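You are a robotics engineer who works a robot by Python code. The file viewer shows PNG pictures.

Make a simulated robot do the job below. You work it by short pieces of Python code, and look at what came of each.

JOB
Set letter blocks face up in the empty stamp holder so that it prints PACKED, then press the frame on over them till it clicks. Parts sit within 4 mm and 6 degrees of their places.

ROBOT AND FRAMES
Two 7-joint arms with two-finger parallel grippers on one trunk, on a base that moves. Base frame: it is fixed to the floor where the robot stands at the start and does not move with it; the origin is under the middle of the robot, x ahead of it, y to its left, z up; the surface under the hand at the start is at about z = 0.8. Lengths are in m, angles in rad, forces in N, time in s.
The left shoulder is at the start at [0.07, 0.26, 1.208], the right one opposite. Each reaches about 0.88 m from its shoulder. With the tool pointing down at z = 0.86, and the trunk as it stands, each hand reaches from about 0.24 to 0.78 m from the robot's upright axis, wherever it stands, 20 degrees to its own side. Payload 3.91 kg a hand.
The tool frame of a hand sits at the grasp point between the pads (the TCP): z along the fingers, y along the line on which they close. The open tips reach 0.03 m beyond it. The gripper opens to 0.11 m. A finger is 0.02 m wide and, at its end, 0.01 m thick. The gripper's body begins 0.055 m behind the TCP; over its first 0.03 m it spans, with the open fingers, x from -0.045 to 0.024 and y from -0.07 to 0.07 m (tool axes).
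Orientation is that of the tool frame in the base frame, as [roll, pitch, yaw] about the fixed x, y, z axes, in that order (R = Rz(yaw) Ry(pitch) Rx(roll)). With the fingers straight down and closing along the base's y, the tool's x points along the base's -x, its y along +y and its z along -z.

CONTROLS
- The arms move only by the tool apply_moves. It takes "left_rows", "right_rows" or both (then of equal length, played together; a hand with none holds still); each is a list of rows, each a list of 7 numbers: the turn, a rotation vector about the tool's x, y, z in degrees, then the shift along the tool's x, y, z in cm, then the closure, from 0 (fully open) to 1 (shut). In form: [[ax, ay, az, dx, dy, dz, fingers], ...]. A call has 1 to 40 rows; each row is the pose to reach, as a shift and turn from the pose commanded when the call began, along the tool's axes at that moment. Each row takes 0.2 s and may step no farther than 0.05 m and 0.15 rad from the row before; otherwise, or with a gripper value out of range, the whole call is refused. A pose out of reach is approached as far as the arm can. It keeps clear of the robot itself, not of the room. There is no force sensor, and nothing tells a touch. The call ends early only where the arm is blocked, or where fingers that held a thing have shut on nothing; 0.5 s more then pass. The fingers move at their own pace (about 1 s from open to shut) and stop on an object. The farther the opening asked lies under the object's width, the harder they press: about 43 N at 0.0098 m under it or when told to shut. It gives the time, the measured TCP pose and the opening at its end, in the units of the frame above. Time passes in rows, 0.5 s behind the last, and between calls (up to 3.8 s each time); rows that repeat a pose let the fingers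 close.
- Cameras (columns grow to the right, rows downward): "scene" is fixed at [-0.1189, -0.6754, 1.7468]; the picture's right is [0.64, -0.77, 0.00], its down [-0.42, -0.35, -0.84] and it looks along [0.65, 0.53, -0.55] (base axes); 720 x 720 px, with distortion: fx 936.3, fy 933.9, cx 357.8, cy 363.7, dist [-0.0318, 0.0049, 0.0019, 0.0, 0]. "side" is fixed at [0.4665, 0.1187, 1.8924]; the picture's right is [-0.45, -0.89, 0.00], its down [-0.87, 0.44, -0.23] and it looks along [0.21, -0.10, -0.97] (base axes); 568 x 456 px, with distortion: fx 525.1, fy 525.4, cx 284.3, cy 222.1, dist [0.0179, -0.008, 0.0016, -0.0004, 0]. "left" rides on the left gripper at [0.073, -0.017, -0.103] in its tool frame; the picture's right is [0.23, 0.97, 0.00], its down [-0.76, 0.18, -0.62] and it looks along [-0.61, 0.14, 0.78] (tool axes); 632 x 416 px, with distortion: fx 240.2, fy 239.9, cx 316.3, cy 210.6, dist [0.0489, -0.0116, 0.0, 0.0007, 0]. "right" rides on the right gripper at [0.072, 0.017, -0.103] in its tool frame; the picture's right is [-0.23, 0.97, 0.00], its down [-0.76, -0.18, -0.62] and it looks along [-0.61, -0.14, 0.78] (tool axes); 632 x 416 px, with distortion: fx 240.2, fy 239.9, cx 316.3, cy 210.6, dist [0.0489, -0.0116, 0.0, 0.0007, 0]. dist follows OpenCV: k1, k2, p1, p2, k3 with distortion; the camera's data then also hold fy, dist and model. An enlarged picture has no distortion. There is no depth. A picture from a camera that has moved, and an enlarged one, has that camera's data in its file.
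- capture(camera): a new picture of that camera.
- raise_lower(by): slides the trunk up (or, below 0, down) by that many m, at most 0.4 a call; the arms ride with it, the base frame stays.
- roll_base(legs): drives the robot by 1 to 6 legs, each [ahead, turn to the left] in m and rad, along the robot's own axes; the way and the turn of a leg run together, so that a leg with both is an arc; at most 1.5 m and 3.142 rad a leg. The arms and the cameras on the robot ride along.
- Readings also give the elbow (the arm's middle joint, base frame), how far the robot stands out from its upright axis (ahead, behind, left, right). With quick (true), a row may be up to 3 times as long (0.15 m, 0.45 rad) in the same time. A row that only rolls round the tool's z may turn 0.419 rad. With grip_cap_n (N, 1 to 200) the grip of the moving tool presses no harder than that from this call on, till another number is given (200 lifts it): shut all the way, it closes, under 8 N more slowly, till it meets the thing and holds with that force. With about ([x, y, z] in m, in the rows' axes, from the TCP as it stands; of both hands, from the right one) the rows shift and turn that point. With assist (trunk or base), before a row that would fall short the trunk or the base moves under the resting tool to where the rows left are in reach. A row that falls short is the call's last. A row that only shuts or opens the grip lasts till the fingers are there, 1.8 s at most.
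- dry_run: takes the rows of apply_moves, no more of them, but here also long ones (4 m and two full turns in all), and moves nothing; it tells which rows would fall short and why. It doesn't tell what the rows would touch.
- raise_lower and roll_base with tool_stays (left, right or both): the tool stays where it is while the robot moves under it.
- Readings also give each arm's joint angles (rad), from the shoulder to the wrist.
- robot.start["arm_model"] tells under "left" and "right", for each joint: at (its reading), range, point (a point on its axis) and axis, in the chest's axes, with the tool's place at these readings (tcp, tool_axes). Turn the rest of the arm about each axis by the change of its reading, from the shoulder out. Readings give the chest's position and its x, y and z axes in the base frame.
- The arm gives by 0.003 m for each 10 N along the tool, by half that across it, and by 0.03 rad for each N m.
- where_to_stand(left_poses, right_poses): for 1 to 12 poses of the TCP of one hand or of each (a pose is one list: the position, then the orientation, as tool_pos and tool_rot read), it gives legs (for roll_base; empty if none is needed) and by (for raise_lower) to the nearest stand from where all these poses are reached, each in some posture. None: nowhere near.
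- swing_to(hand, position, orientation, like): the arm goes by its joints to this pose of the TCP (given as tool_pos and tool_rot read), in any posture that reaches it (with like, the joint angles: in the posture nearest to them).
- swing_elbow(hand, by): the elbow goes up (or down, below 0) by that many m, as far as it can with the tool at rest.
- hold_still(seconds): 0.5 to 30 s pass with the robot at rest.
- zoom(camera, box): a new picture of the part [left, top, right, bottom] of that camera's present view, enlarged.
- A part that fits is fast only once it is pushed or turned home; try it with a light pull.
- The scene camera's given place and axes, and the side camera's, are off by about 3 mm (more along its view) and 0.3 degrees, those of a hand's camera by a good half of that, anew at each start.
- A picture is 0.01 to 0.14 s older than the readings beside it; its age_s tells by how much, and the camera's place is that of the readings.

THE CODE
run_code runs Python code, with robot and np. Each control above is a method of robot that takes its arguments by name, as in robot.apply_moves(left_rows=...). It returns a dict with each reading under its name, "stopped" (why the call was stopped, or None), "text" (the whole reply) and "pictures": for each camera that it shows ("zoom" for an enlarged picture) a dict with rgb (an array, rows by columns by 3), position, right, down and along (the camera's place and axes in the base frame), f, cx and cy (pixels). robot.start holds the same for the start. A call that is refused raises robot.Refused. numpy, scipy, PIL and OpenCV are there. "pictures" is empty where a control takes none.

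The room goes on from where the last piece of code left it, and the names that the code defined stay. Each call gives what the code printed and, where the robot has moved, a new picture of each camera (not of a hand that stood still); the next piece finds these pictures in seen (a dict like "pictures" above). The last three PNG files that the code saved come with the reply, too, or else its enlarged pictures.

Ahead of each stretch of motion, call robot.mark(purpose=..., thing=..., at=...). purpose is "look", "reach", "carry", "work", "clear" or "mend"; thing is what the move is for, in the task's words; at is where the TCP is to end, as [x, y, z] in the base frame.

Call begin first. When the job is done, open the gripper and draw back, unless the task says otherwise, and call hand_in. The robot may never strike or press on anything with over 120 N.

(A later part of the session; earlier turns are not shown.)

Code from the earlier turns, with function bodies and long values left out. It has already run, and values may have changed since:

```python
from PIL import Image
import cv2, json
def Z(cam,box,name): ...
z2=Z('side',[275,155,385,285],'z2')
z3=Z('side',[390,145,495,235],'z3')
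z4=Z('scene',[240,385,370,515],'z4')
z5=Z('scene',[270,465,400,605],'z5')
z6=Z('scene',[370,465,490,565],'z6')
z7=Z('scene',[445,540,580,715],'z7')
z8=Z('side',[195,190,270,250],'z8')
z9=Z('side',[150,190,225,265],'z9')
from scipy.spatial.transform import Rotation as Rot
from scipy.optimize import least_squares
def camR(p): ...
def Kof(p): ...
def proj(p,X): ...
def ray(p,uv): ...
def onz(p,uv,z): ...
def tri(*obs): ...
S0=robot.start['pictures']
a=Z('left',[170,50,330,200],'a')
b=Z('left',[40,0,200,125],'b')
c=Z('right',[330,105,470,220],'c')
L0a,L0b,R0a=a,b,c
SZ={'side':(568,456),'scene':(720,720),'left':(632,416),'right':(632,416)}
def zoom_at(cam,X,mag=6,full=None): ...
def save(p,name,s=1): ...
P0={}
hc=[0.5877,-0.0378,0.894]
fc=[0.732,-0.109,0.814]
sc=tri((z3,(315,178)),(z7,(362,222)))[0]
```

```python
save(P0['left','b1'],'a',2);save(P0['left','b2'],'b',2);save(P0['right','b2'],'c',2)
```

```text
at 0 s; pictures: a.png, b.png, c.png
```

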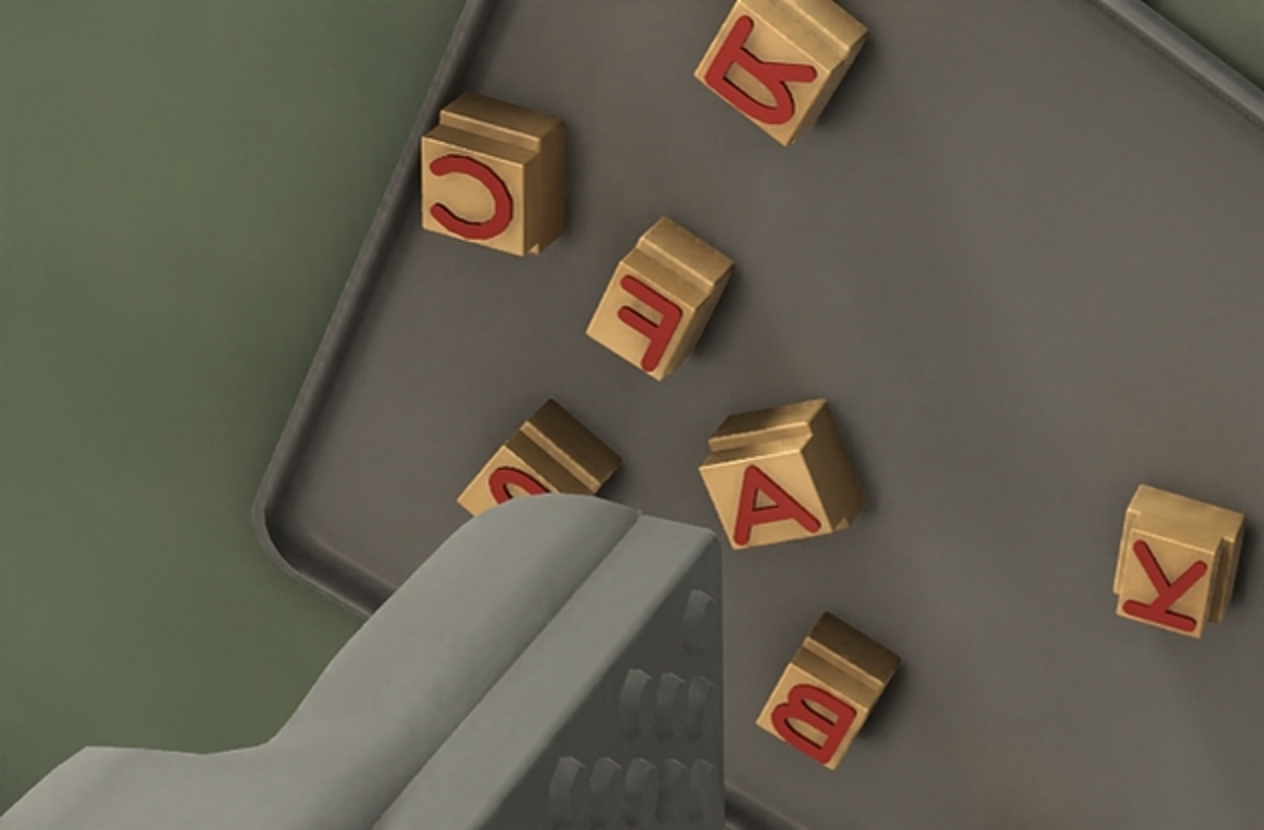

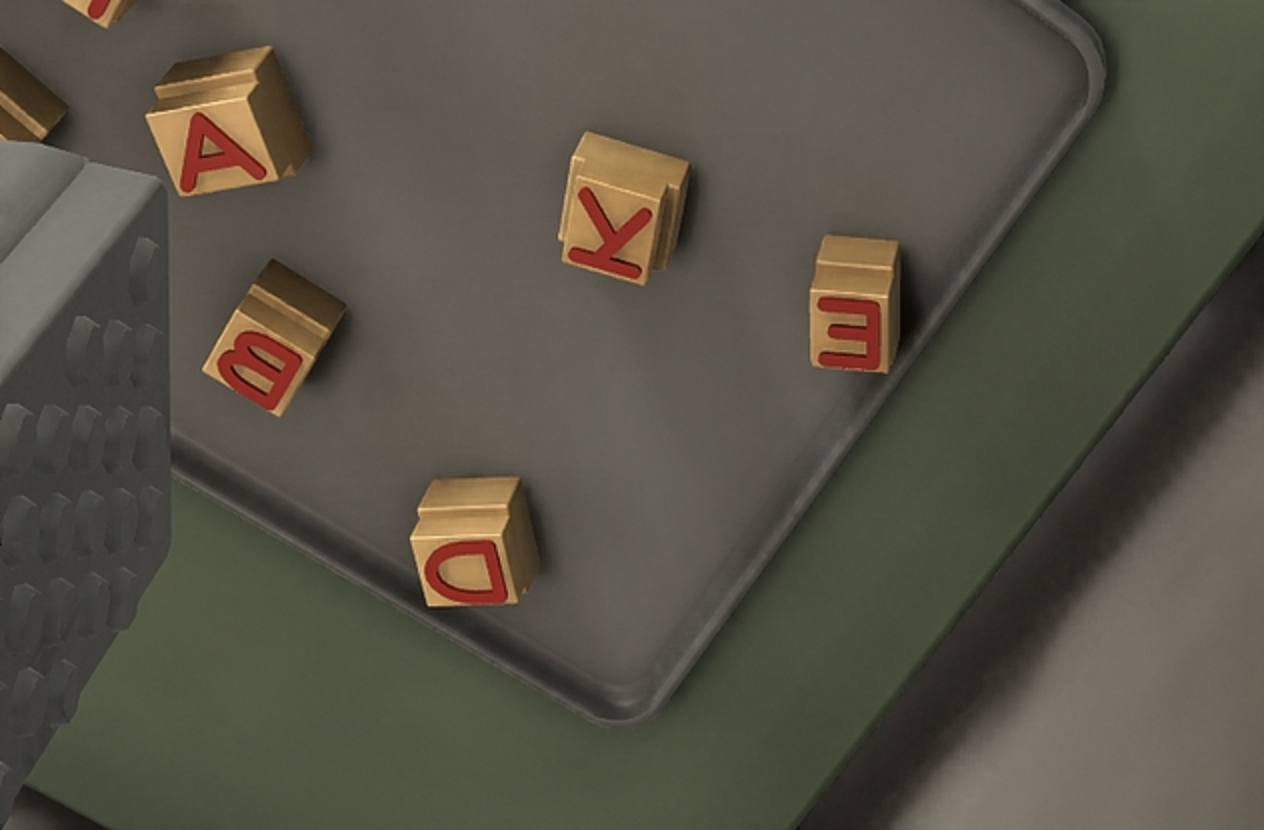

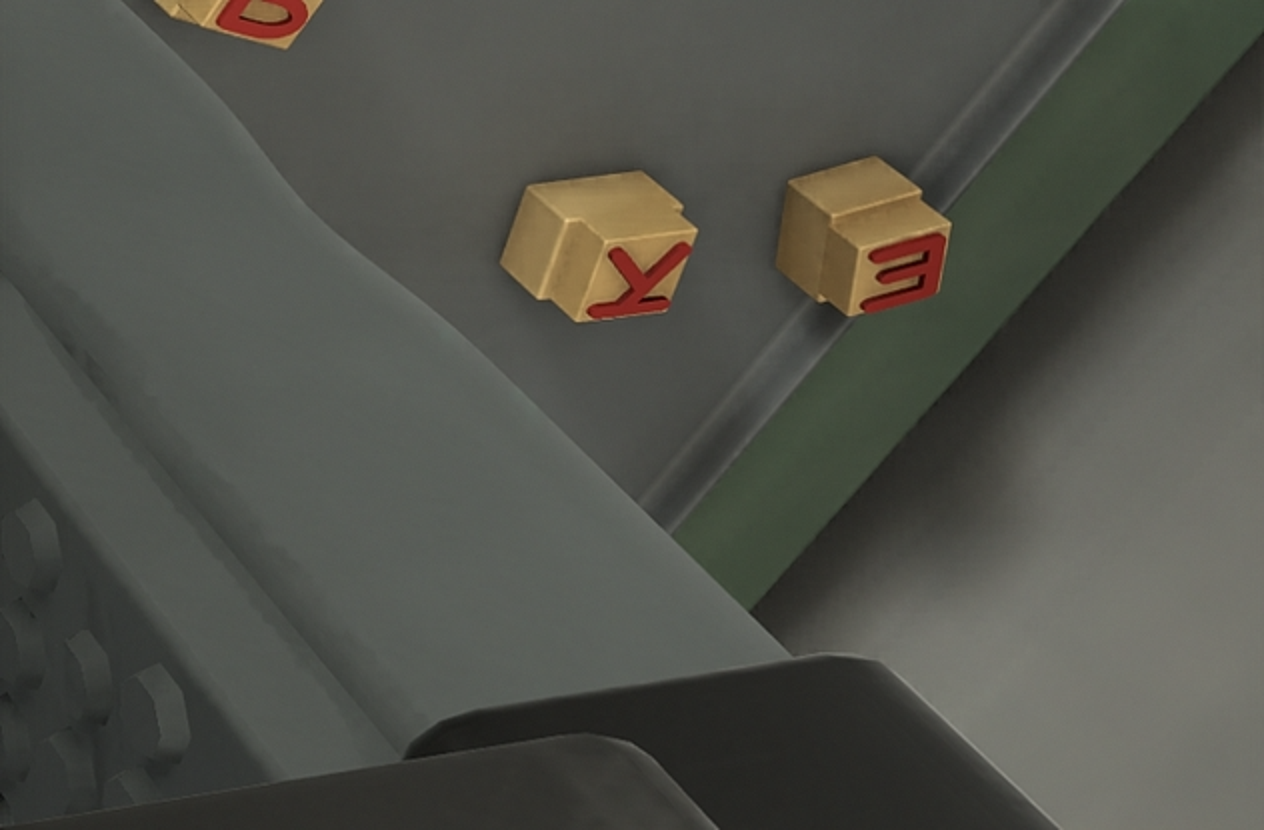

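```python
from scipy.ndimage import map_coordinates, gaussian_filter
clicks={'P':('b1',[(577,222),(672,234),(657,326),(560,315)]),
'A':('b1',[(322,469),(403,379),(477,439),(397,531)]),
'C':('b1',[(720,526),(812,487),(850,573),(755,611)]),
'F':('b1',[(550,494),(636,492),(639,590),(552,594)]),
'B':('b1',[(195,209),(297,205),(297,298),(195,302)]),
'R':('b1',[(655,900),(548,904),(549,807),(655,804)]),
'D':('b2',[(556,151),(641,79),(703,148),(616,221)]),
'K':('b2',[(725,563),(763,662),(671,697),(636,596)]),
'E':('b2',[(350,690),(430,638),(480,718),(398,768)])}  # first two = letter-bottom edge
M={}
for k,(nm,cs) in clicks.items():
    X=np.array([onz(P0['side',nm],((u-.5)/2,(v-.5)/2),0.834) for u,v in cs]); c=X.mean(0)
    up=(X[2]+X[3]-X[0]-X[1])/2; w=(X[1]+X[2]-X[0]-X[3])/2
    M[k+'x'],M[k+'y'],M[k+'a'],M[k+'w']=c[0],c[1],np.arctan2(up[1],up[0]),np.linalg.norm(w)
    print(k,c,np.degrees(M[k+'a']).round(1),np.linalg.norm(up).round(4),M[k+'w'].round(4))
def meas(p,cs,z,s=2):
    X=np.array([onz(p,((u+.5)/s-.5,(v+.5)/s-.5),z) for u,v in cs]);c=X.mean(0)
    up=-(X[2]+X[3]-X[0]-X[1])/2; w=(X[1]+X[2]-X[0]-X[3])/2
    print(c,np.degrees(np.arctan2(w[1],w[0]))+90,np.linalg.norm(up),np.linalg.norm(w))
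meas(P0['side','holder'],[(147,352),(965,315),(986,577),(161,615)],0.893)
meas(P0['side','holder'],[(215,409),(906,377),(917,517),(220,548)],0.893)
meas(P0['side','frame'],[(177,520),(828,199),(944,402),(290,725)],0.8145)
meas(P0['side','frame'],[(256,553),(813,278),(867,367),(306,645)],0.8145)
print(sum(M[k+'w'] for k in 'PACKED'))
# heights from scene view: K near corner
p=P0['scene','b1']
def hz(p,uv,xy):
    o,d=ray(p,uv); t=((np.array(xy[:2])-o[:2])@d[:2])/(d[:2]@d[:2]); return o[2]+t*d[2]
T=onz(p,(146/1.5,696/1.5),0.834);print(T,hz(p,(148/1.5,736/1.5),T))
T=onz(p,(137/1.5,738/1.5),0.824);print(T,hz(p,(139/1.5,799/1.5),T))
T=onz(p,(507/1.5,789/1.5),0.893);print(T,hz(p,(507/1.5,826/1.5),T))
T=onz(z6,(540,546),0.8145);print(T,hz(z6,(538,574),T))
```

```text
P [0.7534 0.0778 0.834 ] 144.7 0.0168 0.0169
A [0.7413 0.1253 0.834 ] -156.2 0.0171 0.0211
C [0.6962 0.0733 0.834 ] 176.5 0.0164 0.0174
F [0.7121 0.102  0.834 ] 155.7 0.0175 0.0149
B [0.786  0.1339 0.834 ] 155.1 0.0168 0.0178
R [0.6625 0.1244 0.834 ] -26.0 0.0166 0.0182
D [0.8245 0.1777 0.834 ] -165.1 0.0169 0.0195
K [0.741  0.2022 0.834 ] 84.4 0.0164 0.0189
E [0.7513 0.251  0.834 ] -173.3 0.0165 0.0161
[ 0.5867 -0.0372  0.893 ] -24.200490634208805 0.04312116300084482 0.13319700287925657
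[ 0.5869 -0.0373  0.893 ] -24.214845608450418 0.022910134164251295 0.11252992049237448
[ 0.7306 -0.1079  0.8145] 0.23652515380011607 0.04324386533836573 0.13300510355337775
[ 0.7306 -0.108   0.8145] 0.289689213397736 0.019285193699371633 0.11400592545751463
0.10987531515989274
[0.6535 0.1202 0.834 ] 0.8252462607642046
[0.6529 0.1224 0.824 ] 0.8105383638663203
[0.623  0.0097 0.893 ] 0.8854795385533025
[ 0.7112 -0.1767  0.8145] 0.8055102094331081
at 0 s; pictures: none, as the robot has not moved
```

```python
def Rz(a): c,s=np.cos(a),np.sin(a); return np.array([[c,-s,0],[s,c,0],[0,0,1.]])
M.update(zt=0.810,H=0.024,hf=0.014,Df=0.0215,Dh=0.0168,hx=0.5868,hy=-0.0372,ha=np.radians(-24.2),hz=0.893,hL=0.133,hW=0.043,sL=0.1127,sW=0.0229,sd=0.008,
 fx=0.7306,fy=-0.108,fa=np.radians(0.25),fz=0.8145,fL=0.133,fW=0.043,fl=0.113,fw=0.019,fh=0.009)
for cam in SZ:
    for i in range(6): M[f'{cam}{i}']=0.
def corr(p,M):
    cam=p['cam']; R=camR(p); d=np.array([M[f'{cam}{i}'] for i in range(6)])
    if 'shot' in p: d=d+np.array([M.get(f"{p['shot']}_{i}",0.) for i in range(6)])
    R2=R@Rot.from_rotvec(d[3:]).as_matrix(); q=dict(p); q['position']=np.array(p['position'])+R@d[:3]
    q['right'],q['down'],q['along']=R2.T; return q
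def rect(x,y,z): return [((-x,-y,z),(x,-y,z)),((x,-y,z),(x,y,z)),((x,y,z),(-x,y,z)),((-x,y,z),(-x,-y,z))]
def verts(x,y,z0,z1): return [((a*x,b*y,z0),(a*x,b*y,z1)) for a in(-1,1) for b in(-1,1)]
def model(k,M):
    # returns origin, R, edges(local), boxes(local lo,hi); local x = letter up / across the slot
    if k=='holder':
        o=np.array([M['hx'],M['hy'],M['hz']]);R=Rz(M['ha']);X,Y,x,y,d=M['hW']/2,M['hL']/2,M['sW']/2,M['sL']/2,M['sd']
        E=rect(X,Y,0)+rect(x,y,0)+rect(x,y,-d)
        B=[((-X,-Y,-.018),(X,Y,-d)),((-X,-Y,-d),(-x,Y,0)),((x,-Y,-d),(X,Y,0)),((-x,-Y,-d),(x,-y,0)),((-x,y,-d),(x,Y,0))]
    elif k=='frame':
        o=np.array([M['fx'],M['fy'],M['fz']]);R=Rz(M['fa'])@Rot.from_rotvec([M.get('fr',0),M.get('fp',0),0]).as_matrix();X,Y,x,y,d=M['fW']/2,M['fL']/2,M['fw']/2,M['fl']/2,M['fh']
        E=rect(X,Y,0)+rect(x,y,0)+rect(X,Y,-d)
        B=[((-X,-Y,-d),(-x,Y,0)),((x,-Y,-d),(X,Y,0)),((-x,-Y,-d),(x,-y,0)),((-x,y,-d),(x,Y,0))]
    else:
        o=np.array([M[k+'x'],M[k+'y'],M.get(k+'z',M['zt'])]);R=Rz(M[k+'a'])@Rot.from_rotvec([M.get(k+'r',0),M.get(k+'p',0),0]).as_matrix()
        y=M[k[0]+'w']/2;X,x,H,h=M['Df']/2,M['Dh']/2,M['H'],M['hf']
        E=rect(x,y,H)+rect(X,y,0)+verts(x,y,h,H)+verts(X,y,0,h)+[((s*X,-y,h),(s*X,y,h)) for s in(-1,1)]
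        B=[((-X,-y,0),(X,y,h)),((-x,-y,h-.001),(x,y,H))]
    return o,R,np.array(E,float),np.array(B,float)
def occluded(C,X,occ,eps=1e-4):
    m=np.zeros(len(X),bool)
    for o,R,B in occ:
        c=(C-o)@R; d=(X-o)@R-c; d[np.abs(d)<1e-12]=1e-12
        for lo,hi in B:
            t1=(lo+eps-c)/d;t2=(hi-eps-c)/d
            a=np.minimum(t1,t2).max(1);b=np.maximum(t1,t2).min(1); m|=(a<b)&(a<1)&(b>0)
    return m
def samples(p,objs,M,step=5):
    q=corr(p,M); ms={k:model(k,M) for k in objs}; occ=[(o,R,B) for o,R,E,B in ms.values()]+p.get('occ',[]); out=[]
    Hh,Ww=p['rgb'].shape[:2]
    for k,(o,R,E,B) in ms.items():
        I=[];T=[];U=[];N=[]
        for i,e in enumerate(E):
            A=e@R.T+o
            if (((A-q['position'])@q['along'])<0.02).any(): continue
            uv=proj(q,A); L=np.linalg.norm(uv[1]-uv[0]); n=int(min(L/step,60))
            if n<2: continue
            t=np.linspace(.08,.92,n); X=A[0]+t[:,None]*(A[1]-A[0]); u=proj(q,X)
            ok=~occluded(q['position'],X,occ)&(u[:,0]>8)&(u[:,0]<Ww-8)&(u[:,1]>8)&(u[:,1]<Hh-8)
            d=(uv[1]-uv[0])/L
            I+=[i]*ok.sum();T+=list(t[ok]);U+=list(u[ok]);N+=[[-d[1],d[0]]]*ok.sum()
        if I: out.append((k,np.array(I),np.array(T),np.array(U),np.array(N)))
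    return out
def find_edges(p,objs,M,rng,thr=3):
    if '_g' not in p:
        im=p['rgb'].astype(float); p['_g']=[gaussian_filter(im[...,c],0.9) for c in range(3)]
        red=(im[...,0]>2.3*im[...,1])&(im[...,0]>90); p['_red']=cv2.dilate(red.astype(np.uint8),np.ones((5,5),np.uint8)).astype(float)
    out=[]; s=np.arange(-rng-1,rng+1.01,.25)
    for k,I,T,U,N in samples(p,objs,M):
        pts=U[:,None]+s[None,:,None]*N[:,None]; cc=[pts[...,1],pts[...,0]]
        V=np.stack([map_coordinates(g,cc,order=1,mode='nearest') for g in p['_g']],-1)
        G=np.linalg.norm(V[:,8:]-V[:,:-8],axis=-1)/2; ss=s[4:-4]
        G=G*(map_coordinates(p['_red'],cc,order=0,mode='nearest')[:,4:-4]<.5)
        j=(G*np.exp(-.5*(ss/rng)**2)).argmax(1); g=G[np.arange(len(j)),j]; ok=(g>thr)&(j>0)&(j<len(ss)-1)
        ok&=(G[np.arange(len(j)),np.clip(j-1,0,len(ss)-1)]>0)&(G[np.arange(len(j)),np.clip(j+1,0,len(ss)-1)]>0)
        if ok.any(): out.append((k,I[ok],T[ok],(U+ss[j][:,None]*N)[ok],N[ok]))
    return out
def fit(pics,M,free,prior={},rngs=(8,4,2.5),extra=None,verbose=True,sig=2.0):
    M=dict(M); free=list(free)
    for rng in rngs:
        obs=[(p,find_edges(p,objs,M,rng)) for p,objs in pics]
        def res(x):
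            m=dict(M); m.update(zip(free,x*1e-3)); r=[]; cache={}
            for p,ob in obs:
                q=corr(p,m)
                for k,I,T,U,N in ob:
                    if k not in cache: cache[k]=model(k,m)
                    o,R,E,B=cache[k]; X=(E[I,0]+T[:,None]*(E[I,1]-E[I,0]))@R.T+o
                    e=((proj(q,X)-U)*N).sum(1); c=max(rng/3,.7); r.append(np.sign(e)*c*np.sqrt(np.log1p((e/c)**2))/sig)
            r.append([(m[k]-mu)/sg for k,(mu,sg) in prior.items() if k in free])
            if extra: r.append(extra(m))
            return np.concatenate(r)
        sol=least_squares(res,np.array([M.get(k,0.) for k in free])*1e3,method='lm',max_nfev=12*len(free)+50)
        M.update(zip(free,sol.x*1e-3))
    sd=np.sqrt(np.diag(np.linalg.pinv(sol.jac.T@sol.jac)))
    if verbose: print('n',len(sol.fun),'rms',(np.sqrt((sol.fun**2).mean())*sig).round(2))
    fit.sd=dict(zip(free,sd*1e-3)); return M
def overlay(p,objs,M,name,s=2):
    im=cv2.resize(p['rgb'],None,fx=s,fy=s,interpolation=cv2.INTER_CUBIC)
    for k,I,T,U,N in samples(p,objs,M,4):
        for u in U: cv2.circle(im,tuple(int(round(((v+.5)*s-.5)*16)) for v in u),16,(0,255,255),-1,cv2.LINE_AA,4)
    if name: save(im,name)
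    return im
# finger occluders
def finger_occ(pos,rot,w):
    R=Rot.from_euler('xyz',rot).as_matrix()
    return [(np.array(pos),R,np.array([((-.012,w/2-.0005,-.06),(.012,w/2+.014,.0315)),((-.012,-w/2-.014,-.06),(.012,-w/2+.0005,.0315)),((-.015,w/2-.0005,-.06),(.015,w/2+.017,.005)),((-.015,-w/2-.017,-.06),(.015,-w/2+.0005,.005)),((-.045,-.07,-.085),(.025,.07,-.055))]))]
st=robot.start
occ0=finger_occ(st['left_tool_pos'],st['left_tool_rot'],.11)+finger_occ(st['right_tool_pos'],st['right_tool_rot'],.11)
for p in P0.values(): p['occ']=occ0
ALL=list('PACKEDFBR')+['holder','frame']
campri={}
for cam in SZ:
    s=1 if cam in('side','scene') else .6
    for i in range(6): campri[f'{cam}{i}']=(0,s*[.002,.002,.004,.004,.004,.004][i])
# coarse step with hand-picked points
pts=[('scene',z5,'holder',(0,.0615,.001),(223,73)),('scene',z5,'holder',(0,-.0615,.001),(421,363)),('side',z2,'holder',(0,.0615,.001),(166,342)),('side',z2,'holder',(0,-.0615,.001),(389,332)),
('left',L0b,'holder',(0,.0615,.001),(405,192)),('left',L0b,'holder',(0,-.0615,.001),(122,3)),('right',R0a,'holder',(0,-.0615,.001),(223,161))]
fcn=[(.0215,.0665,0),(.0215,-.0665,0),(-.0215,-.0665,0),(-.0215,.0665,0)]
for cam,p,cs in [('side',z2,[(147,121),(338,27),(371,83),(180,179)]),('scene',z6,[(194,208),(642,447),(540,546),(88,300)]),('left',L0b,[(409,382),(192,336),(170,266),(396,316)]),('right',R0a,[(301,341),(115,376),(105,329),(298,292)])]:
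    pts+=[(cam,p,'frame',X,c) for X,c in zip(fcn,cs)]
def bc(k): return [(-.0084,M[k+'w']/2*-1,.024),(-.0084,M[k+'w']/2,.024),(.0084,M[k+'w']/2,.024),(.0084,-M[k+'w']/2,.024)]
for k,(nm,cs) in clicks.items(): pts.append(('side',P0['side',nm],k,(0,0,.024),np.mean(cs,0)/2))
pts+=[('left',P0['left','b2'],'E',(0,0,.024),(850/2,331/2)),('left',P0['left','b2'],'D',(0,0,.024),(465/2,570/2)),('left',P0['left','b1'],'C',(0,0,.024),(473/2,195/2)),
('right',P0['right','b2'],'E',(0,0,.024),(899/2,270/2)),('right',P0['right','b2'],'K',(0,0,.024),(637/2,276/2)),('scene',P0['scene','b1'],'K',(0,0,.024),(167/1.5,261/1.5)),('scene',P0['scene','b1'],'P',(0,0,.024),(737/1.5,508/1.5)),('scene',P0['scene','b1'],'D',(0,0,.024),(577/1.5,103/1.5))]
free=list(campri)+[k+s for k in 'PACKEDFBR' for s in 'xy']+['zt','hx','hy','hz','ha','fx','fy','fz','fa']
def res(x):
    m=dict(M);m.update(zip(free,x*1e-3));r=[]
    for cam,p,k,X,uv in pts:
        p['cam']=cam;o,R,_,_=model(k,m); r+=list((proj(corr(p,m),R@X+o)[0]-uv)/1.5)
    return np.array(r+[(m[k]-a)/b for k,(a,b) in campri.items()])
sol=least_squares(res,np.array([M[k] for k in free])*1e3);M.update(zip(free,sol.x*1e-3));print(np.abs(sol.fun).max(),{k:round(M[k],4) for k in free})
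```

```text
2.3634943062478078 {'side0': np.float64(0.0003), 'side1': np.float64(-0.0), 'side2': np.float64(-0.0006), 'side3': np.float64(-0.001), 'side4': np.float64(-0.0004), 'side5': np.float64(0.0014), 'scene0': np.float64(-0.0005), 'scene1': np.float64(-0.0014), 'scene2': np.float64(0.0095), 'scene3': np.float64(-0.0024), 'scene4': np.float64(-0.0028), 'scene5': np.float64(-0.0054), 'left0': np.float64(-0.001), 'left1': np.float64(-0.0003), 'left2': np.float64(0.0025), 'left3': np.float64(-0.0011), 'left4': np.float64(-0.0), 'left5': np.float64(0.0002), 'right0': np.float64(0.0), 'right1': np.float64(-0.0004), 'right2': np.float64(-0.0046), 'right3': np.float64(0.0008), 'right4': np.float64(0.0012), 'right5': np.float64(0.0009), 'Px': np.float64(0.7527), 'Py': np.float64(0.0782), 'Ax': np.float64(0.7406), 'Ay': np.float64(0.1259), 'Cx': np.float64(0.6953), 'Cy': np.float64(0.0738), 'Kx': np.float64(0.7405), 'Ky': np.float64(0.2028), 'Ex': np.float64(0.7508), 'Ey': np.float64(0.2517), 'Dx': np.float64(0.8242), 'Dy': np.float64(0.1784), 'Fx': np.float64(0.7113), 'Fy': np.float64(0.1026), 'Bx': np.float64(0.7854), 'By': np.float64(0.1344), 'Rx': np.float64(0.6618), 'Ry': np.float64(0.1251), 'zt': np.float64(0.8094), 'hx': np.float64(0.5862), 'hy': np.float64(-0.0366), 'hz': np.float64(0.8935), 'ha': np.float64(-0.4189), 'fx': np.float64(0.7294), 'fy': np.float64(-0.1073), 'fz': np.float64(0.8162), 'fa': np.float64(0.0063)}
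at 0 s; pictures: none, as the robot has not moved
```

```python
import time;t0=time.time()
pics0=[(p,ALL) for (c,n),p in P0.items() if n!='sample']
dims=['H','hf','Df','Dh','hL','hW','sL','sW','sd','fL','fW','fl','fw','fh']
free0=list(campri)+[k+s for k in 'PACKEDFBR' for s in 'xyaw']+['zt','hx','hy','hz','ha','fx','fy','fz','fa']+dims
M1=fit(pics0,M,free0,campri,rngs=(4,2.5))
print(time.time()-t0)
print({k:(round(M1[k]*1e3,2),round(fit.sd[k]*1e3,2)) for k in free0})
overlay(P0['scene','holder'],ALL,M1,'a',1.5);overlay(P0['scene','b1'],ALL,M1,'b',1.5);overlay(P0['left','b2'],ALL,M1,'c');
```

```text
n 6333 rms 0.44
10.53392481803894
{'side0': (np.float64(-2.42), np.float64(1.34)), 'side1': (np.float64(-0.84), np.float64(1.19)), 'side2': (np.float64(-2.54), np.float64(1.68)), 'side3': (np.float64(-0.92), np.float64(1.32)), 'side4': (np.float64(1.71), np.float64(1.35)), 'side5': (np.float64(-0.2), np.float64(1.21)), 'scene0': (np.float64(0.61), np.float64(1.35)), 'scene1': (np.float64(-0.99), np.float64(1.26)), 'scene2': (np.float64(4.43), np.float64(2.67)), 'scene3': (np.float64(-3.16), np.float64(0.76)), 'scene4': (np.float64(-2.54), np.float64(1.16)), 'scene5': (np.float64(-4.99), np.float64(0.94)), 'left0': (np.float64(-0.71), np.float64(1.0)), 'left1': (np.float64(0.43), np.float64(0.91)), 'left2': (np.float64(2.93), np.float64(1.5)), 'left3': (np.float64(-0.62), np.float64(1.07)), 'left4': (np.float64(1.48), np.float64(1.17)), 'left5': (np.float64(1.2), np.float64(1.08)), 'right0': (np.float64(-0.79), np.float64(0.92)), 'right1': (np.float64(-1.57), np.float64(0.85)), 'right2': (np.float64(-4.69), np.float64(1.46)), 'right3': (np.float64(-0.06), np.float64(1.1)), 'right4': (np.float64(0.04), np.float64(1.28)), 'right5': (np.float64(0.3), np.float64(1.06)), 'Px': (np.float64(755.06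), np.float64(1.75)), 'Py': (np.float64(78.48), np.float64(1.02)), 'Pa': (np.float64(2519.78), np.float64(7.1)), 'Pw': (np.float64(16.92), np.float64(0.24)), 'Ax': (np.float64(743.12), np.float64(1.73)), 'Ay': (np.float64(125.97), np.float64(1.04)), 'Aa': (np.float64(-2731.65), np.float64(6.39)), 'Aw': (np.float64(20.78), np.float64(0.12)), 'Cx': (np.float64(697.02), np.float64(1.62)), 'Cy': (np.float64(73.56), np.float64(0.99)), 'Ca': (np.float64(3087.48), np.float64(8.89)), 'Cw': (np.float64(17.66), np.float64(0.13)), 'Kx': (np.float64(742.47), np.float64(1.75)), 'Ky': (np.float64(203.49), np.float64(1.12)), 'Ka': (np.float64(1501.06), np.float64(6.98)), 'Kw': (np.float64(18.35), np.float64(0.16)), 'Ex': (np.float64(752.9), np.float64(1.79)), 'Ey': (np.float64(252.89), np.float64(1.19)), 'Ea': (np.float64(-2996.8), np.float64(8.94)), 'Ew': (np.float64(15.78), np.float64(0.15)), 'Dx': (np.float64(826.79), np.float64(1.94)), 'Dy': (np.float64(178.91), np.float64(1.14)), 'Da': (np.float64(-2871.05), np.float64(7.55)), 'Dw': (np.float64(19.77), np.float64(0.14)), 'Fx': (np.float64(713.25), np.float64(1.66)), 'Fy': (np.float64(102.85), np.float64(1.01)), 'Fa': (np.float64(2736.77), np.float64(7.41)), 'Fw': (np.float64(14.77), np.float64(0.15)), 'Bx': (np.float64(787.74), np.float64(1.84)), 'By': (np.float64(135.04), np.float64(1.07)), 'Ba': (np.float64(2715.63), np.float64(6.94)), 'Bw': (np.float64(17.35), np.float64(0.14)), 'Rx': (np.float64(663.39), np.float64(1.56)), 'Ry': (np.float64(125.62), np.float64(1.0)), 'Ra': (np.float64(-489.73), np.float64(6.87)), 'Rw': (np.float64(17.76), np.float64(0.17)), 'zt': (np.float64(806.34), np.float64(2.24)), 'hx': (np.float64(587.1), np.float64(1.37)), 'hy': (np.float64(-37.24), np.float64(0.92)), 'hz': (np.float64(890.49), np.float64(1.99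)), 'ha': (np.float64(-421.02), np.float64(1.41)), 'fx': (np.float64(731.45), np.float64(1.7)), 'fy': (np.float64(-108.08), np.float64(1.09)), 'fz': (np.float64(812.11), np.float64(2.22)), 'fa': (np.float64(5.36), np.float64(1.46)), 'H': (np.float64(23.04), np.float64(0.11)), 'hf': (np.float64(14.04), np.float64(0.11)), 'Df': (np.float64(21.46), np.float64(0.08)), 'Dh': (np.float64(16.95), np.float64(0.07)), 'hL': (np.float64(134.09), np.float64(0.37)), 'hW': (np.float64(43.46), np.float64(0.14)), 'sL': (np.float64(113.28), np.float64(0.32)), 'sW': (np.float64(23.44), np.float64(0.09)), 'sd': (np.float64(7.43), np.float64(0.1)), 'fL': (np.float64(134.29), np.float64(0.38)), 'fW': (np.float64(43.66), np.float64(0.14)), 'fl': (np.float64(114.97), np.float64(0.36)), 'fw': (np.float64(18.87), np.float64(0.09)), 'fh': (np.float64(8.63), np.float64(0.1))}
at 0 s; pictures: a.png, b.png, c.png
```

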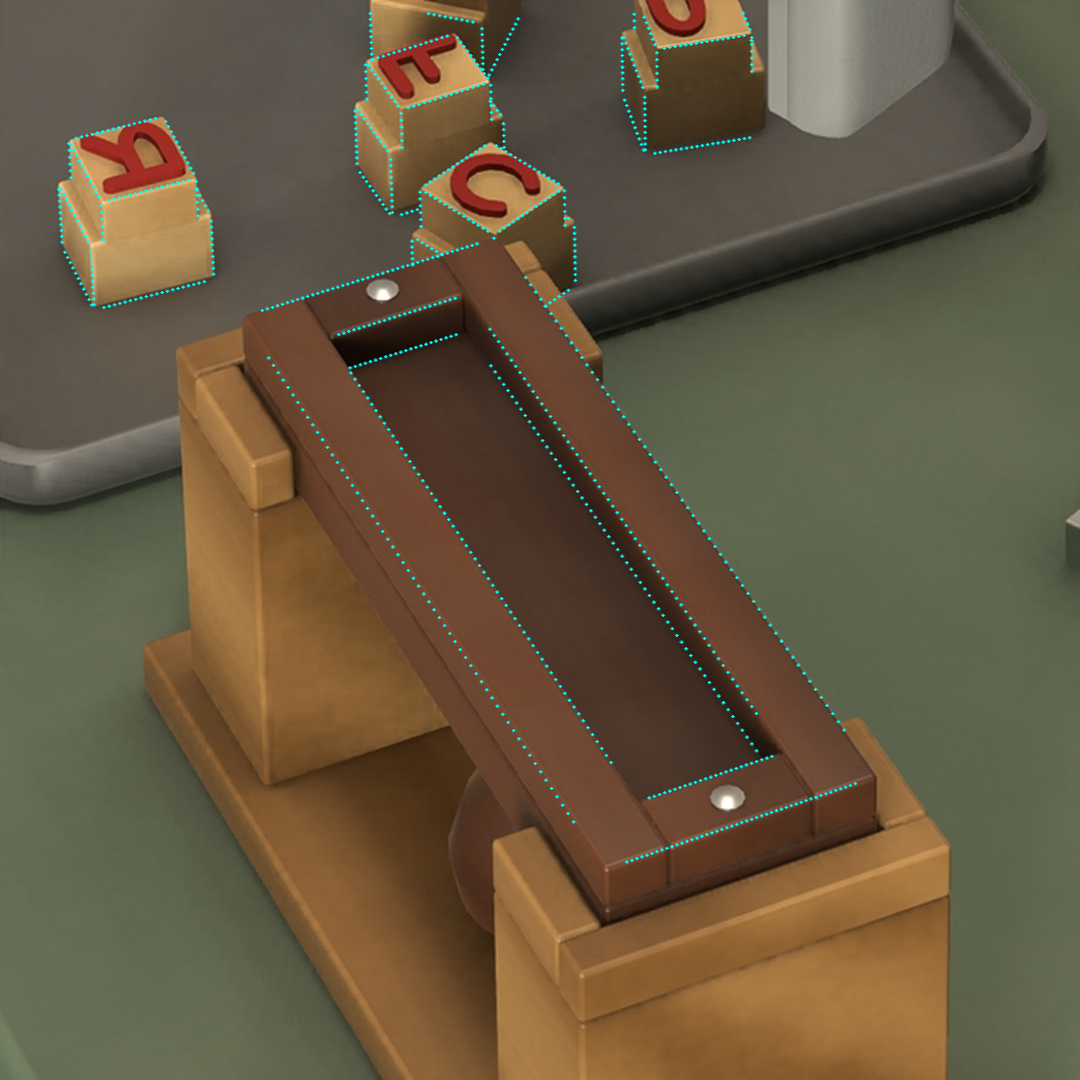

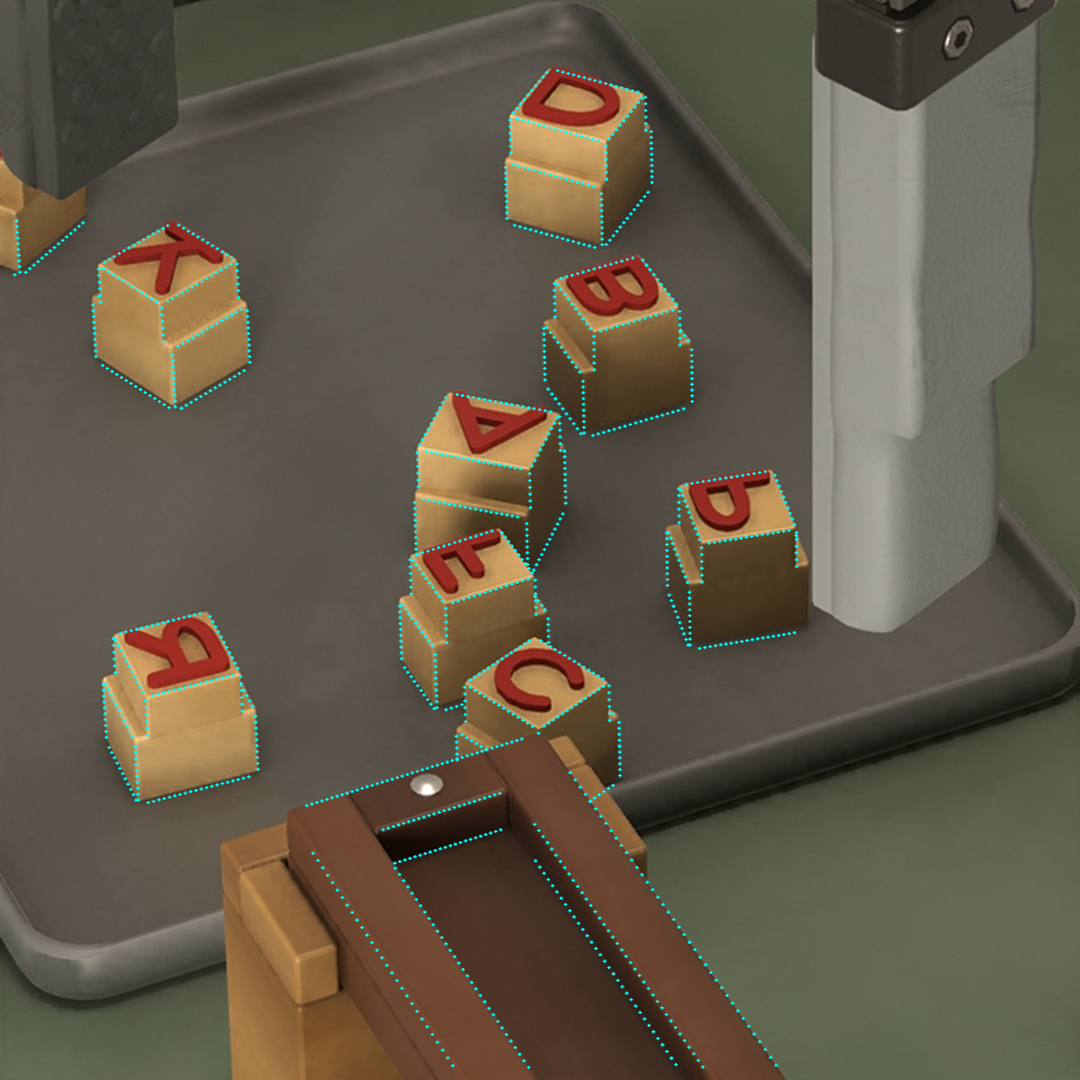

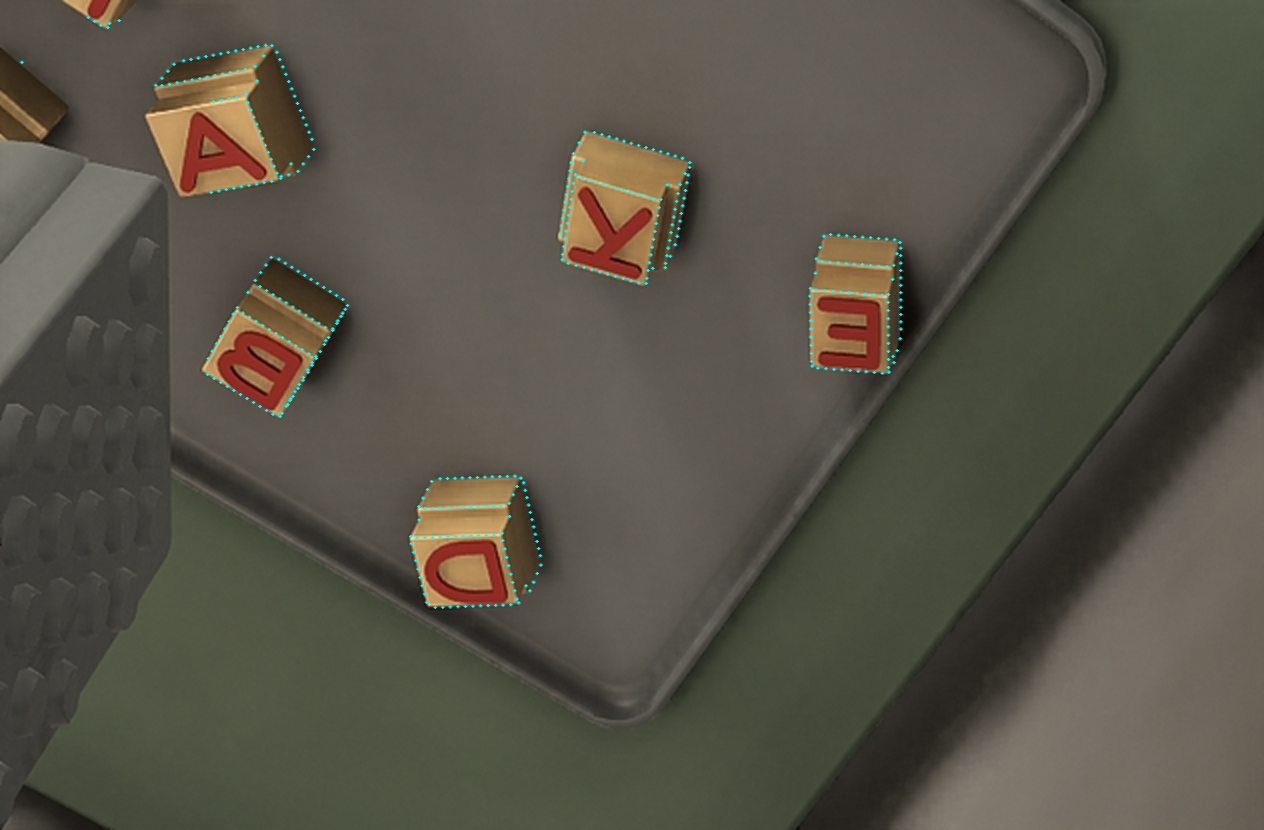

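```python
def show(M,keys): print(' '.join(f"{k}={np.degrees(M[k]):.2f}°" if (k[-1] in 'arp' and len(k)<=3) else f"{k}={M[k]*1e3:.2f}" + (f"±{fit.sd[k]*1e3:.2f}" if k in fit.sd else '') for k in keys))
M1.update(H=.022,hf=.013,zt=M1['zt']+.001)
M1=fit(pics0,M1,free0,campri,rngs=(4,3,2.5));show(M1,free0)
g1=Z('scene',[0,0,200,200],'a');g2=Z('scene',[210,190,450,480],'b');g3=Z('side',[430,200,568,360],'c')
sd_=corr(dict(S0['side'],cam='side'),M1); sc_=corr(dict(S0['scene'],cam='scene'),M1); le_=corr(dict(S0['left'],cam='left'),M1)
tc=[onz(sd_,uv,0.8035) for uv in [(139,150),(137,307),(496,134)]];print(tc,np.degrees(np.arctan2(*(tc[0]-tc[2])[1::-1]))-90)
TA=np.radians(-24.1); fw=np.array([np.cos(TA),np.sin(TA),0]); lf=np.array([-np.sin(TA),np.cos(TA),0])
print([(X@fw,X@lf) for X in tc])
for a,b in [((116,92),(383,250)),((136,127),(381,327))]:
    X=tri((sd_,a),(sc_,b));print('sign',X,X[0]@fw,X[0]@lf)
for k in 'PACKED': X=np.array([M1[k+'x'],M1[k+'y'],0]);print(k,X@fw,X@lf)
```

```text
n 6383 rms 0.43
side0=-2.30±1.34 side1=-0.49±1.20 side2=-2.45±1.68 side3=0.19±1.32 side4=0.97±1.34 side5=-0.42±1.21 scene0=0.32±1.34 scene1=-2.32±1.25 scene2=3.13±2.67 scene3=-4.57±0.76 scene4=-1.72±1.16 scene5=-5.68±0.94 left0=-0.75±1.00 left1=0.25±0.91 left2=3.59±1.50 left3=-1.84±1.07 left4=2.35±1.17 left5=1.13±1.08 right0=-0.92±0.92 right1=-1.58±0.85 right2=-3.79±1.46 right3=-0.10±1.10 right4=-0.18±1.26 right5=0.87±1.06 Px=756.72±1.76 Py=78.61±1.02 Pa=144.56° Pw=16.98±0.25 Ax=744.73±1.74 Ay=126.19±1.04 Aa=-156.51° Aw=20.80±0.11 Cx=698.53±1.63 Cy=73.68±0.99 Ca=176.74° Cw=17.73±0.13 Kx=744.02±1.75 Ky=203.87±1.12 Ka=86.01° Kw=18.46±0.16 Ex=754.58±1.79 Ey=253.49±1.20 Ea=-171.31° Ew=15.75±0.15 Dx=828.78±1.95 Dy=179.38±1.14 Da=-164.29° Dw=19.75±0.13 Fx=714.78±1.67 Fy=103.06±1.01 Fa=156.62° Fw=14.76±0.15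 Bx=789.50±1.84 By=135.36±1.07 Ba=155.64° Bw=17.34±0.14 Rx=664.76±1.56 Ry=125.84±1.00 Ra=-28.27° Rw=17.86±0.16 zt=805.05±2.24 hx=588.26±1.38 hy=-37.30±0.92 hz=888.76±2.00 ha=-24.12° fx=733.16±1.70 fy=-108.33±1.09 fz=809.96±2.23 fa=0.34° H=22.11±0.10 hf=13.29±0.11 Df=21.66±0.08 Dh=16.98±0.07 hL=134.25±0.37 hW=43.55±0.14 sL=113.39±0.32 sW=23.55±0.09 sd=7.42±0.10 fL=134.58±0.38 fW=43.78±0.15 fl=115.22±0.36 fw=18.93±0.09 fh=8.63±0.10
a (720, 720, 3) {'position': array([-0.1189, -0.6754,  1.7468]), 'right': array([ 0.6362, -0.7716,  0.    ]), 'down': array([-0.4223, -0.3481, -0.837 ]), 'along': array([ 0.6458,  0.5324, -0.5473]), 'f': 3297.1, 'cx': 1275.2, 'cy': 1299.8, 'age_s': 0.092}
b (720, 720, 3) {'position': array([-0.1189, -0.6754,  1.7468]), 'right': array([ 0.6362, -0.7716,  0.    ]), 'down': array([-0.4223, -0.3481, -0.837 ]), 'along': array([ 0.6458,  0.5324, -0.5473]), 'f': 2314.4, 'cx': 428.8, 'cy': 431.7, 'age_s': 0.092}
c (453, 568, 3) {'position': array([0.4665, 0.1187, 1.8924]), 'right': array([-0.4516, -0.8922,  0.    ]), 'down': array([-0.8682,  0.4395, -0.2304]), 'along': array([ 0.2056, -0.1041, -0.9731]), 'f': 1491.4, 'cx': -264.5, 'cy': 63.0, 'age_s': 0.086}
[array([0.988 , 0.215 , 0.8035]), array([0.6746, 0.3533, 0.8035]), array([ 0.6652, -0.5074,  0.8035])] -24.079347128968365
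[(np.float64(0.8141283332128156), np.float64(0.5996720971353899)), (np.float64(0.4715309071993742), np.float64(0.5980134420834087)), (np.float64(0.8144135524288728), np.float64(-0.19159109253431905))]
sign (array([0.9875, 0.1869, 1.0504]), array([0.0001, 0.0001])) 0.8251365764278471 0.5738768135271833
sign (array([0.9929, 0.1926, 0.8959]), array([0.0003, 0.0003])) 0.8276924976757676 0.5811940328622522
P 0.658665344091592 0.38075067367334703
A 0.6282895957259458 0.4192890127285295
C 0.6075546504483217 0.352487258240746
K 0.5959216981538625 0.4899104825998782
E 0.5852956278917102 0.5395158361110154
D 0.6832885814232075 0.502157913412494
at 0 s; pictures: a.png, b.png, c.png
```

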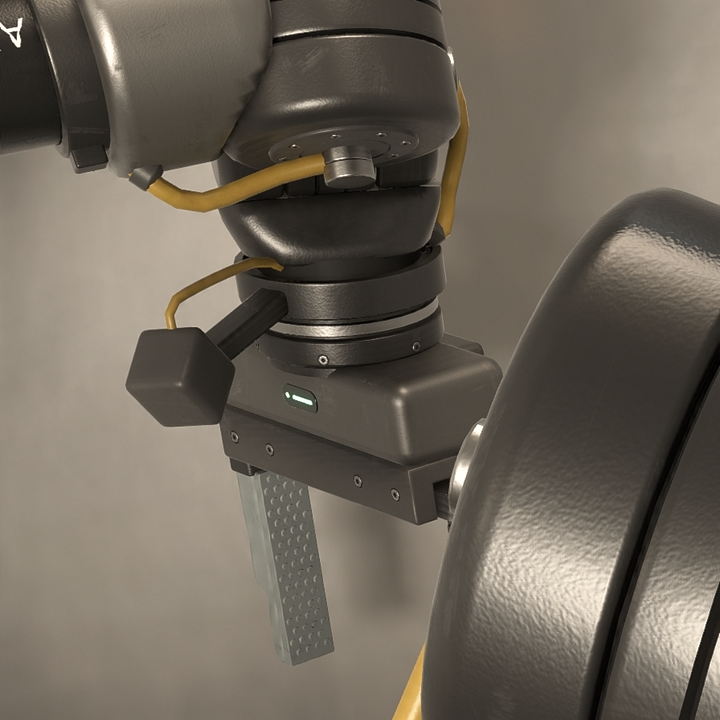

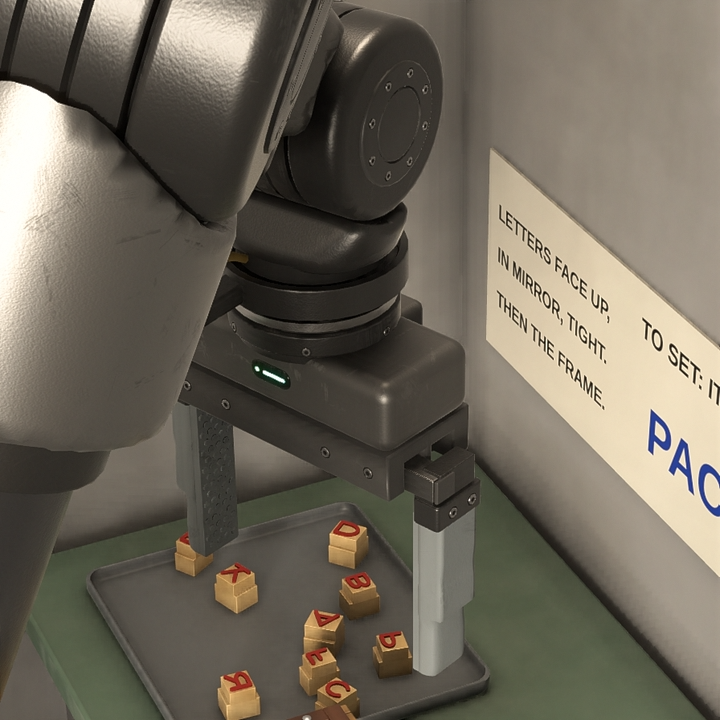

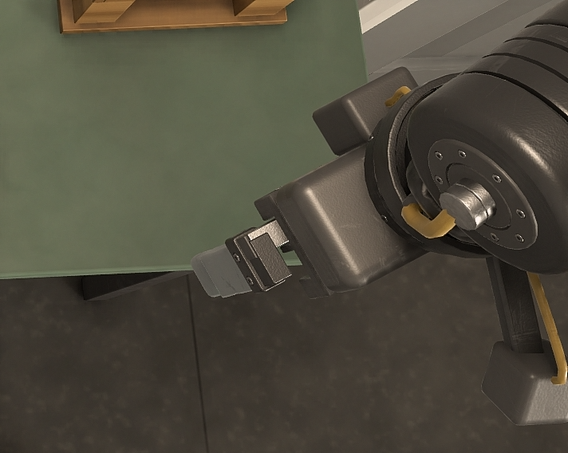

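```python
def onplane(p,uv,n,c):
    o,d=ray(p,uv); return o+d*(c-o@n)/(d@n)
g2['cam']='scene'
for uv in [(472,50),(470,300)]:
    X=onplane(corr(g2,M1),uv,fw,0.83);print('corner',X,X@lf)
w1=Z('side',[120,280,240,400],'a');w2=Z('side',[60,60,180,180],'b');w3=Z('left',[240,0,400,140],'c')
for uv in [(196,330),(195,440),(189,330),(190,440)]: 
    X=onz(sd_,uv,0);print(X@lf)
```

```text
corner [1.0082 0.2212 1.1055] 0.6136209189234904
corner [1.0071 0.2187 0.9133] 0.6108174791524048
a (453, 568, 3) {'position': array([0.4665, 0.1187, 1.8924]), 'right': array([-0.4516, -0.8922,  0.    ]), 'down': array([-0.8682,  0.4395, -0.2304]), 'along': array([ 0.2056, -0.1041, -0.9731]), 'f': 1990.6, 'cx': 678.2, 'cy': -218.5, 'age_s': 0.086}
b (453, 568, 3) {'position': array([0.4665, 0.1187, 1.8924]), 'right': array([-0.4516, -0.8922,  0.    ]), 'down': array([-0.8682,  0.4395, -0.2304]), 'along': array([ 0.2056, -0.1041, -0.9731]), 'f': 1985.0, 'cx': 903.4, 'cy': 612.0, 'age_s': 0.086}
c (415, 632, 3) {'position': array([0.4847, 0.2877, 1.3913]), 'right': array([-0.2284,  0.9736, -0.0011]), 'down': array([0.7615, 0.1794, 0.6228]), 'along': array([ 0.6065,  0.1414, -0.7825]), 'f': 739.1, 'cx': 305.0, 'cy': 630.1, 'age_s': 0.061}
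0.6075982910355442
0.6133621859322294
0.6322368220486787
0.6301298196284102
at 0 s; pictures: a.png, b.png, c.png
```

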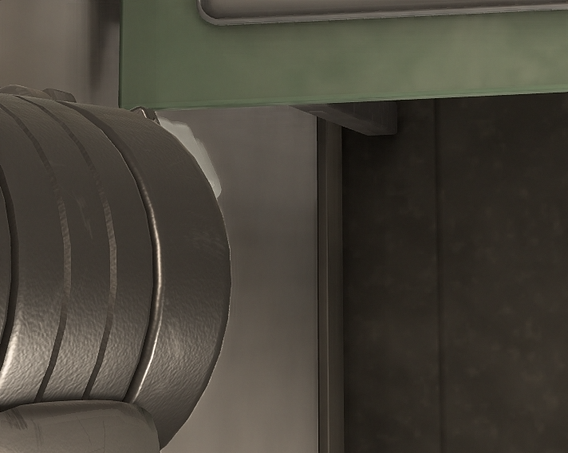

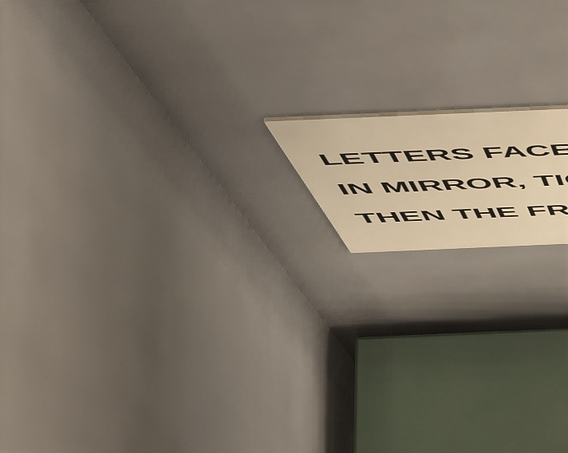

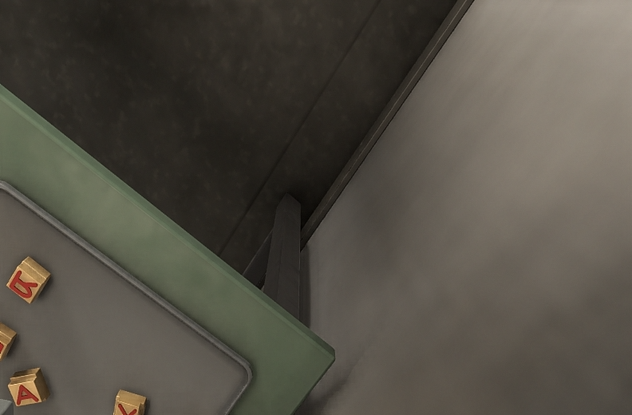

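```python
AM=robot.start['arm_model']
def fk(q,hand='left',base=(0,0,0),cz=1.2076):
    m=AM[hand];R=np.eye(3);t=np.zeros(3);P=[];A=[]
    for i in range(7):
        p=np.array(m['point'][i]);a=np.array(m['axis'][i]);a/=np.linalg.norm(a)
        P.append(R@p+t);A.append(R@a)
        Ri=Rot.from_rotvec(a*(q[i]-m['at'][i])).as_matrix(); t=R@(p-Ri@p)+t; R=R@Ri
    Rb=Rz(base[2]);tb=np.array([base[0],base[1],cz])
    return Rb@(R@m['tcp']+t)+tb, Rb@R@np.array(m['tool_axes']).T, np.array(P)@Rb.T+tb, np.array(A)@Rb.T
def toolR(camdeg,tilt=0):
    # tool down, tool x (camera side) toward heading camdeg; tilt>0 leans the wrist toward the camera side
    a=np.radians(camdeg);x=np.array([np.cos(a),np.sin(a),0]);z=np.array([0,0,-1.])
    return np.array([x,np.cross(z,x),z]).T@Rot.from_rotvec([0,-np.radians(tilt),0]).as_matrix()
def ik(p,R,q0,hand='left',base=(0,0,0),cz=1.2076,it=60,cent=0.0):
    q=np.array(q0,float);lo,hi=np.array(AM[hand]['range']).T
    for _ in range(it):
        x,Rx,P,A=fk(q,hand,base,cz);e=np.r_[p-x,.3*Rot.from_matrix(R@Rx.T).as_rotvec()]
        if np.linalg.norm(e)<1e-4:break
        J=np.r_[np.cross(A,x-P).T,.3*A.T];W=np.ones(7)
        for _2 in range(3):
            Jw=J*W;Ji=Jw.T@np.linalg.inv(Jw@Jw.T+1e-4*np.eye(6));dq=Ji@e
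            if cent: u=(q-(lo+hi)/2)/((hi-lo)/2); dq+=W*((np.eye(7)-Ji@Jw)@(-cent*u**5*W))
            b=((q+dq<lo)|(q+dq>hi))&(W>0)
            if not b.any():break
            W[b]=0
        q=np.clip(q+dq*min(1,.3/max(np.abs(dq).max(),1e-9)),lo,hi)
    return q,np.linalg.norm(e)
q0=np.array(st['left_joint angles']);print(fk(q0)[:2]);print(fk(np.zeros(7)))
def pose6(p,R): return [*map(float,p),*map(float,Rot.from_matrix(R).as_euler('xyz'))]
keys={k:(np.array([M1[k+'x'],M1[k+'y'],.85]),np.degrees(M1[k+'a'])+90) for k in 'PACKED'}
keys['hold']=(np.array([M1['hx'],M1['hy'],.927]),65.9);keys['frame']=(np.array([M1['fx'],M1['fy'],.833]),90.3)
r=robot.where_to_stand(left_poses=[pose6(p,toolR(a)) for p,a in keys.values()]);print(r)
r=robot.dry_run(left_rows=[[0,0,0,0,-20,30,0.5],[0,0,-55,0,-20,30,0.5],[0,0,-115,0,-20,30,0.5]]);print(r)
r=robot.dry_run(left_rows=[[0,0,0,0,-20,30,0.5],[0,0,114,0,-20,30,0.5],[0,0,179,0,-20,30,0.5],[0,0,-115,0,-20,30,0.5],[0,0,-55,0,-20,30,0.5]]);print(r)
```

```text
(array([0.5566, 0.3036, 1.288 ]), array([[-1.    ,  0.001 ,  0.0012],
       [ 0.001 ,  1.    , -0.0006],
       [-0.0012, -0.0006, -1.    ]]))
(array([0.0697, 0.2602, 0.3295]), array([[-1.    ,  0.0001,  0.0001],
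       [ 0.0001,  1.    ,  0.0001],
       [-0.0001,  0.0001, -1.    ]]), array([[0.0698, 0.1878, 1.2077],
       [0.0698, 0.2601, 1.2077],
       [0.0698, 0.2601, 1.0941],
       [0.1007, 0.2601, 0.8293],
       [0.0697, 0.2601, 0.5971],
       [0.0697, 0.26  , 0.5195],
       [0.0698, 0.2601, 0.4645]]), array([[ 0.    , -1.    ,  0.    ],
       [ 1.    ,  0.    ,  0.0001],
       [-0.0001,  0.    ,  1.    ],
       [-0.    , -1.    , -0.    ],
       [ 1.    ,  0.    ,  0.    ],
       [-0.    , -1.    , -0.0001],
       [-0.0001, -0.0001,  1.    ]]))
{'stopped': None, 'text': 'legs: [[0.0, -0.321], [0.2372, 0.0], [0.0, 0.321]]\nby: -0.1', 'legs': [[0.0, -0.321], [0.2372, 0.0], [0.0, 0.321]], 'by': -0.1, 'pictures': {}}
{'stopped': None, 'text': 'left hand would fall short: row 2, 3 (row 2: joint 5, 7 at its end (1 is at the shoulder); short by 0.001 m and 0.785 rad; another posture of the arm reaches the last pose; with assist the robot looks for a place from which the rows are in reach)', 'left hand would fall short': 'row 2, 3 (row 2: joint 5, 7 at its end (1 is at the shoulder); short by 0.001 m and 0.785 rad; another posture of the arm reaches the last pose; with assist the robot looks for a place from which the rows are in reach)', 'pictures': {}}
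{'stopped': None, 'text': 'left hand would fall short: row 4, 5 (row 4: joint 5, 7 at its end (1 is at the shoulder); short by 0.001 m and 1.833 rad; another posture of the arm reaches the last pose; with assist the robot looks for a place from which the rows are in reach)', 'left hand would fall short': 'row 4, 5 (row 4: joint 5, 7 at its end (1 is at the shoulder); short by 0.001 m and 1.833 rad; another posture of the arm reaches the last pose; with assist the robot looks for a place from which the rows are in reach)', 'pictures': {}}
at 0 s; pictures: scene, side
```

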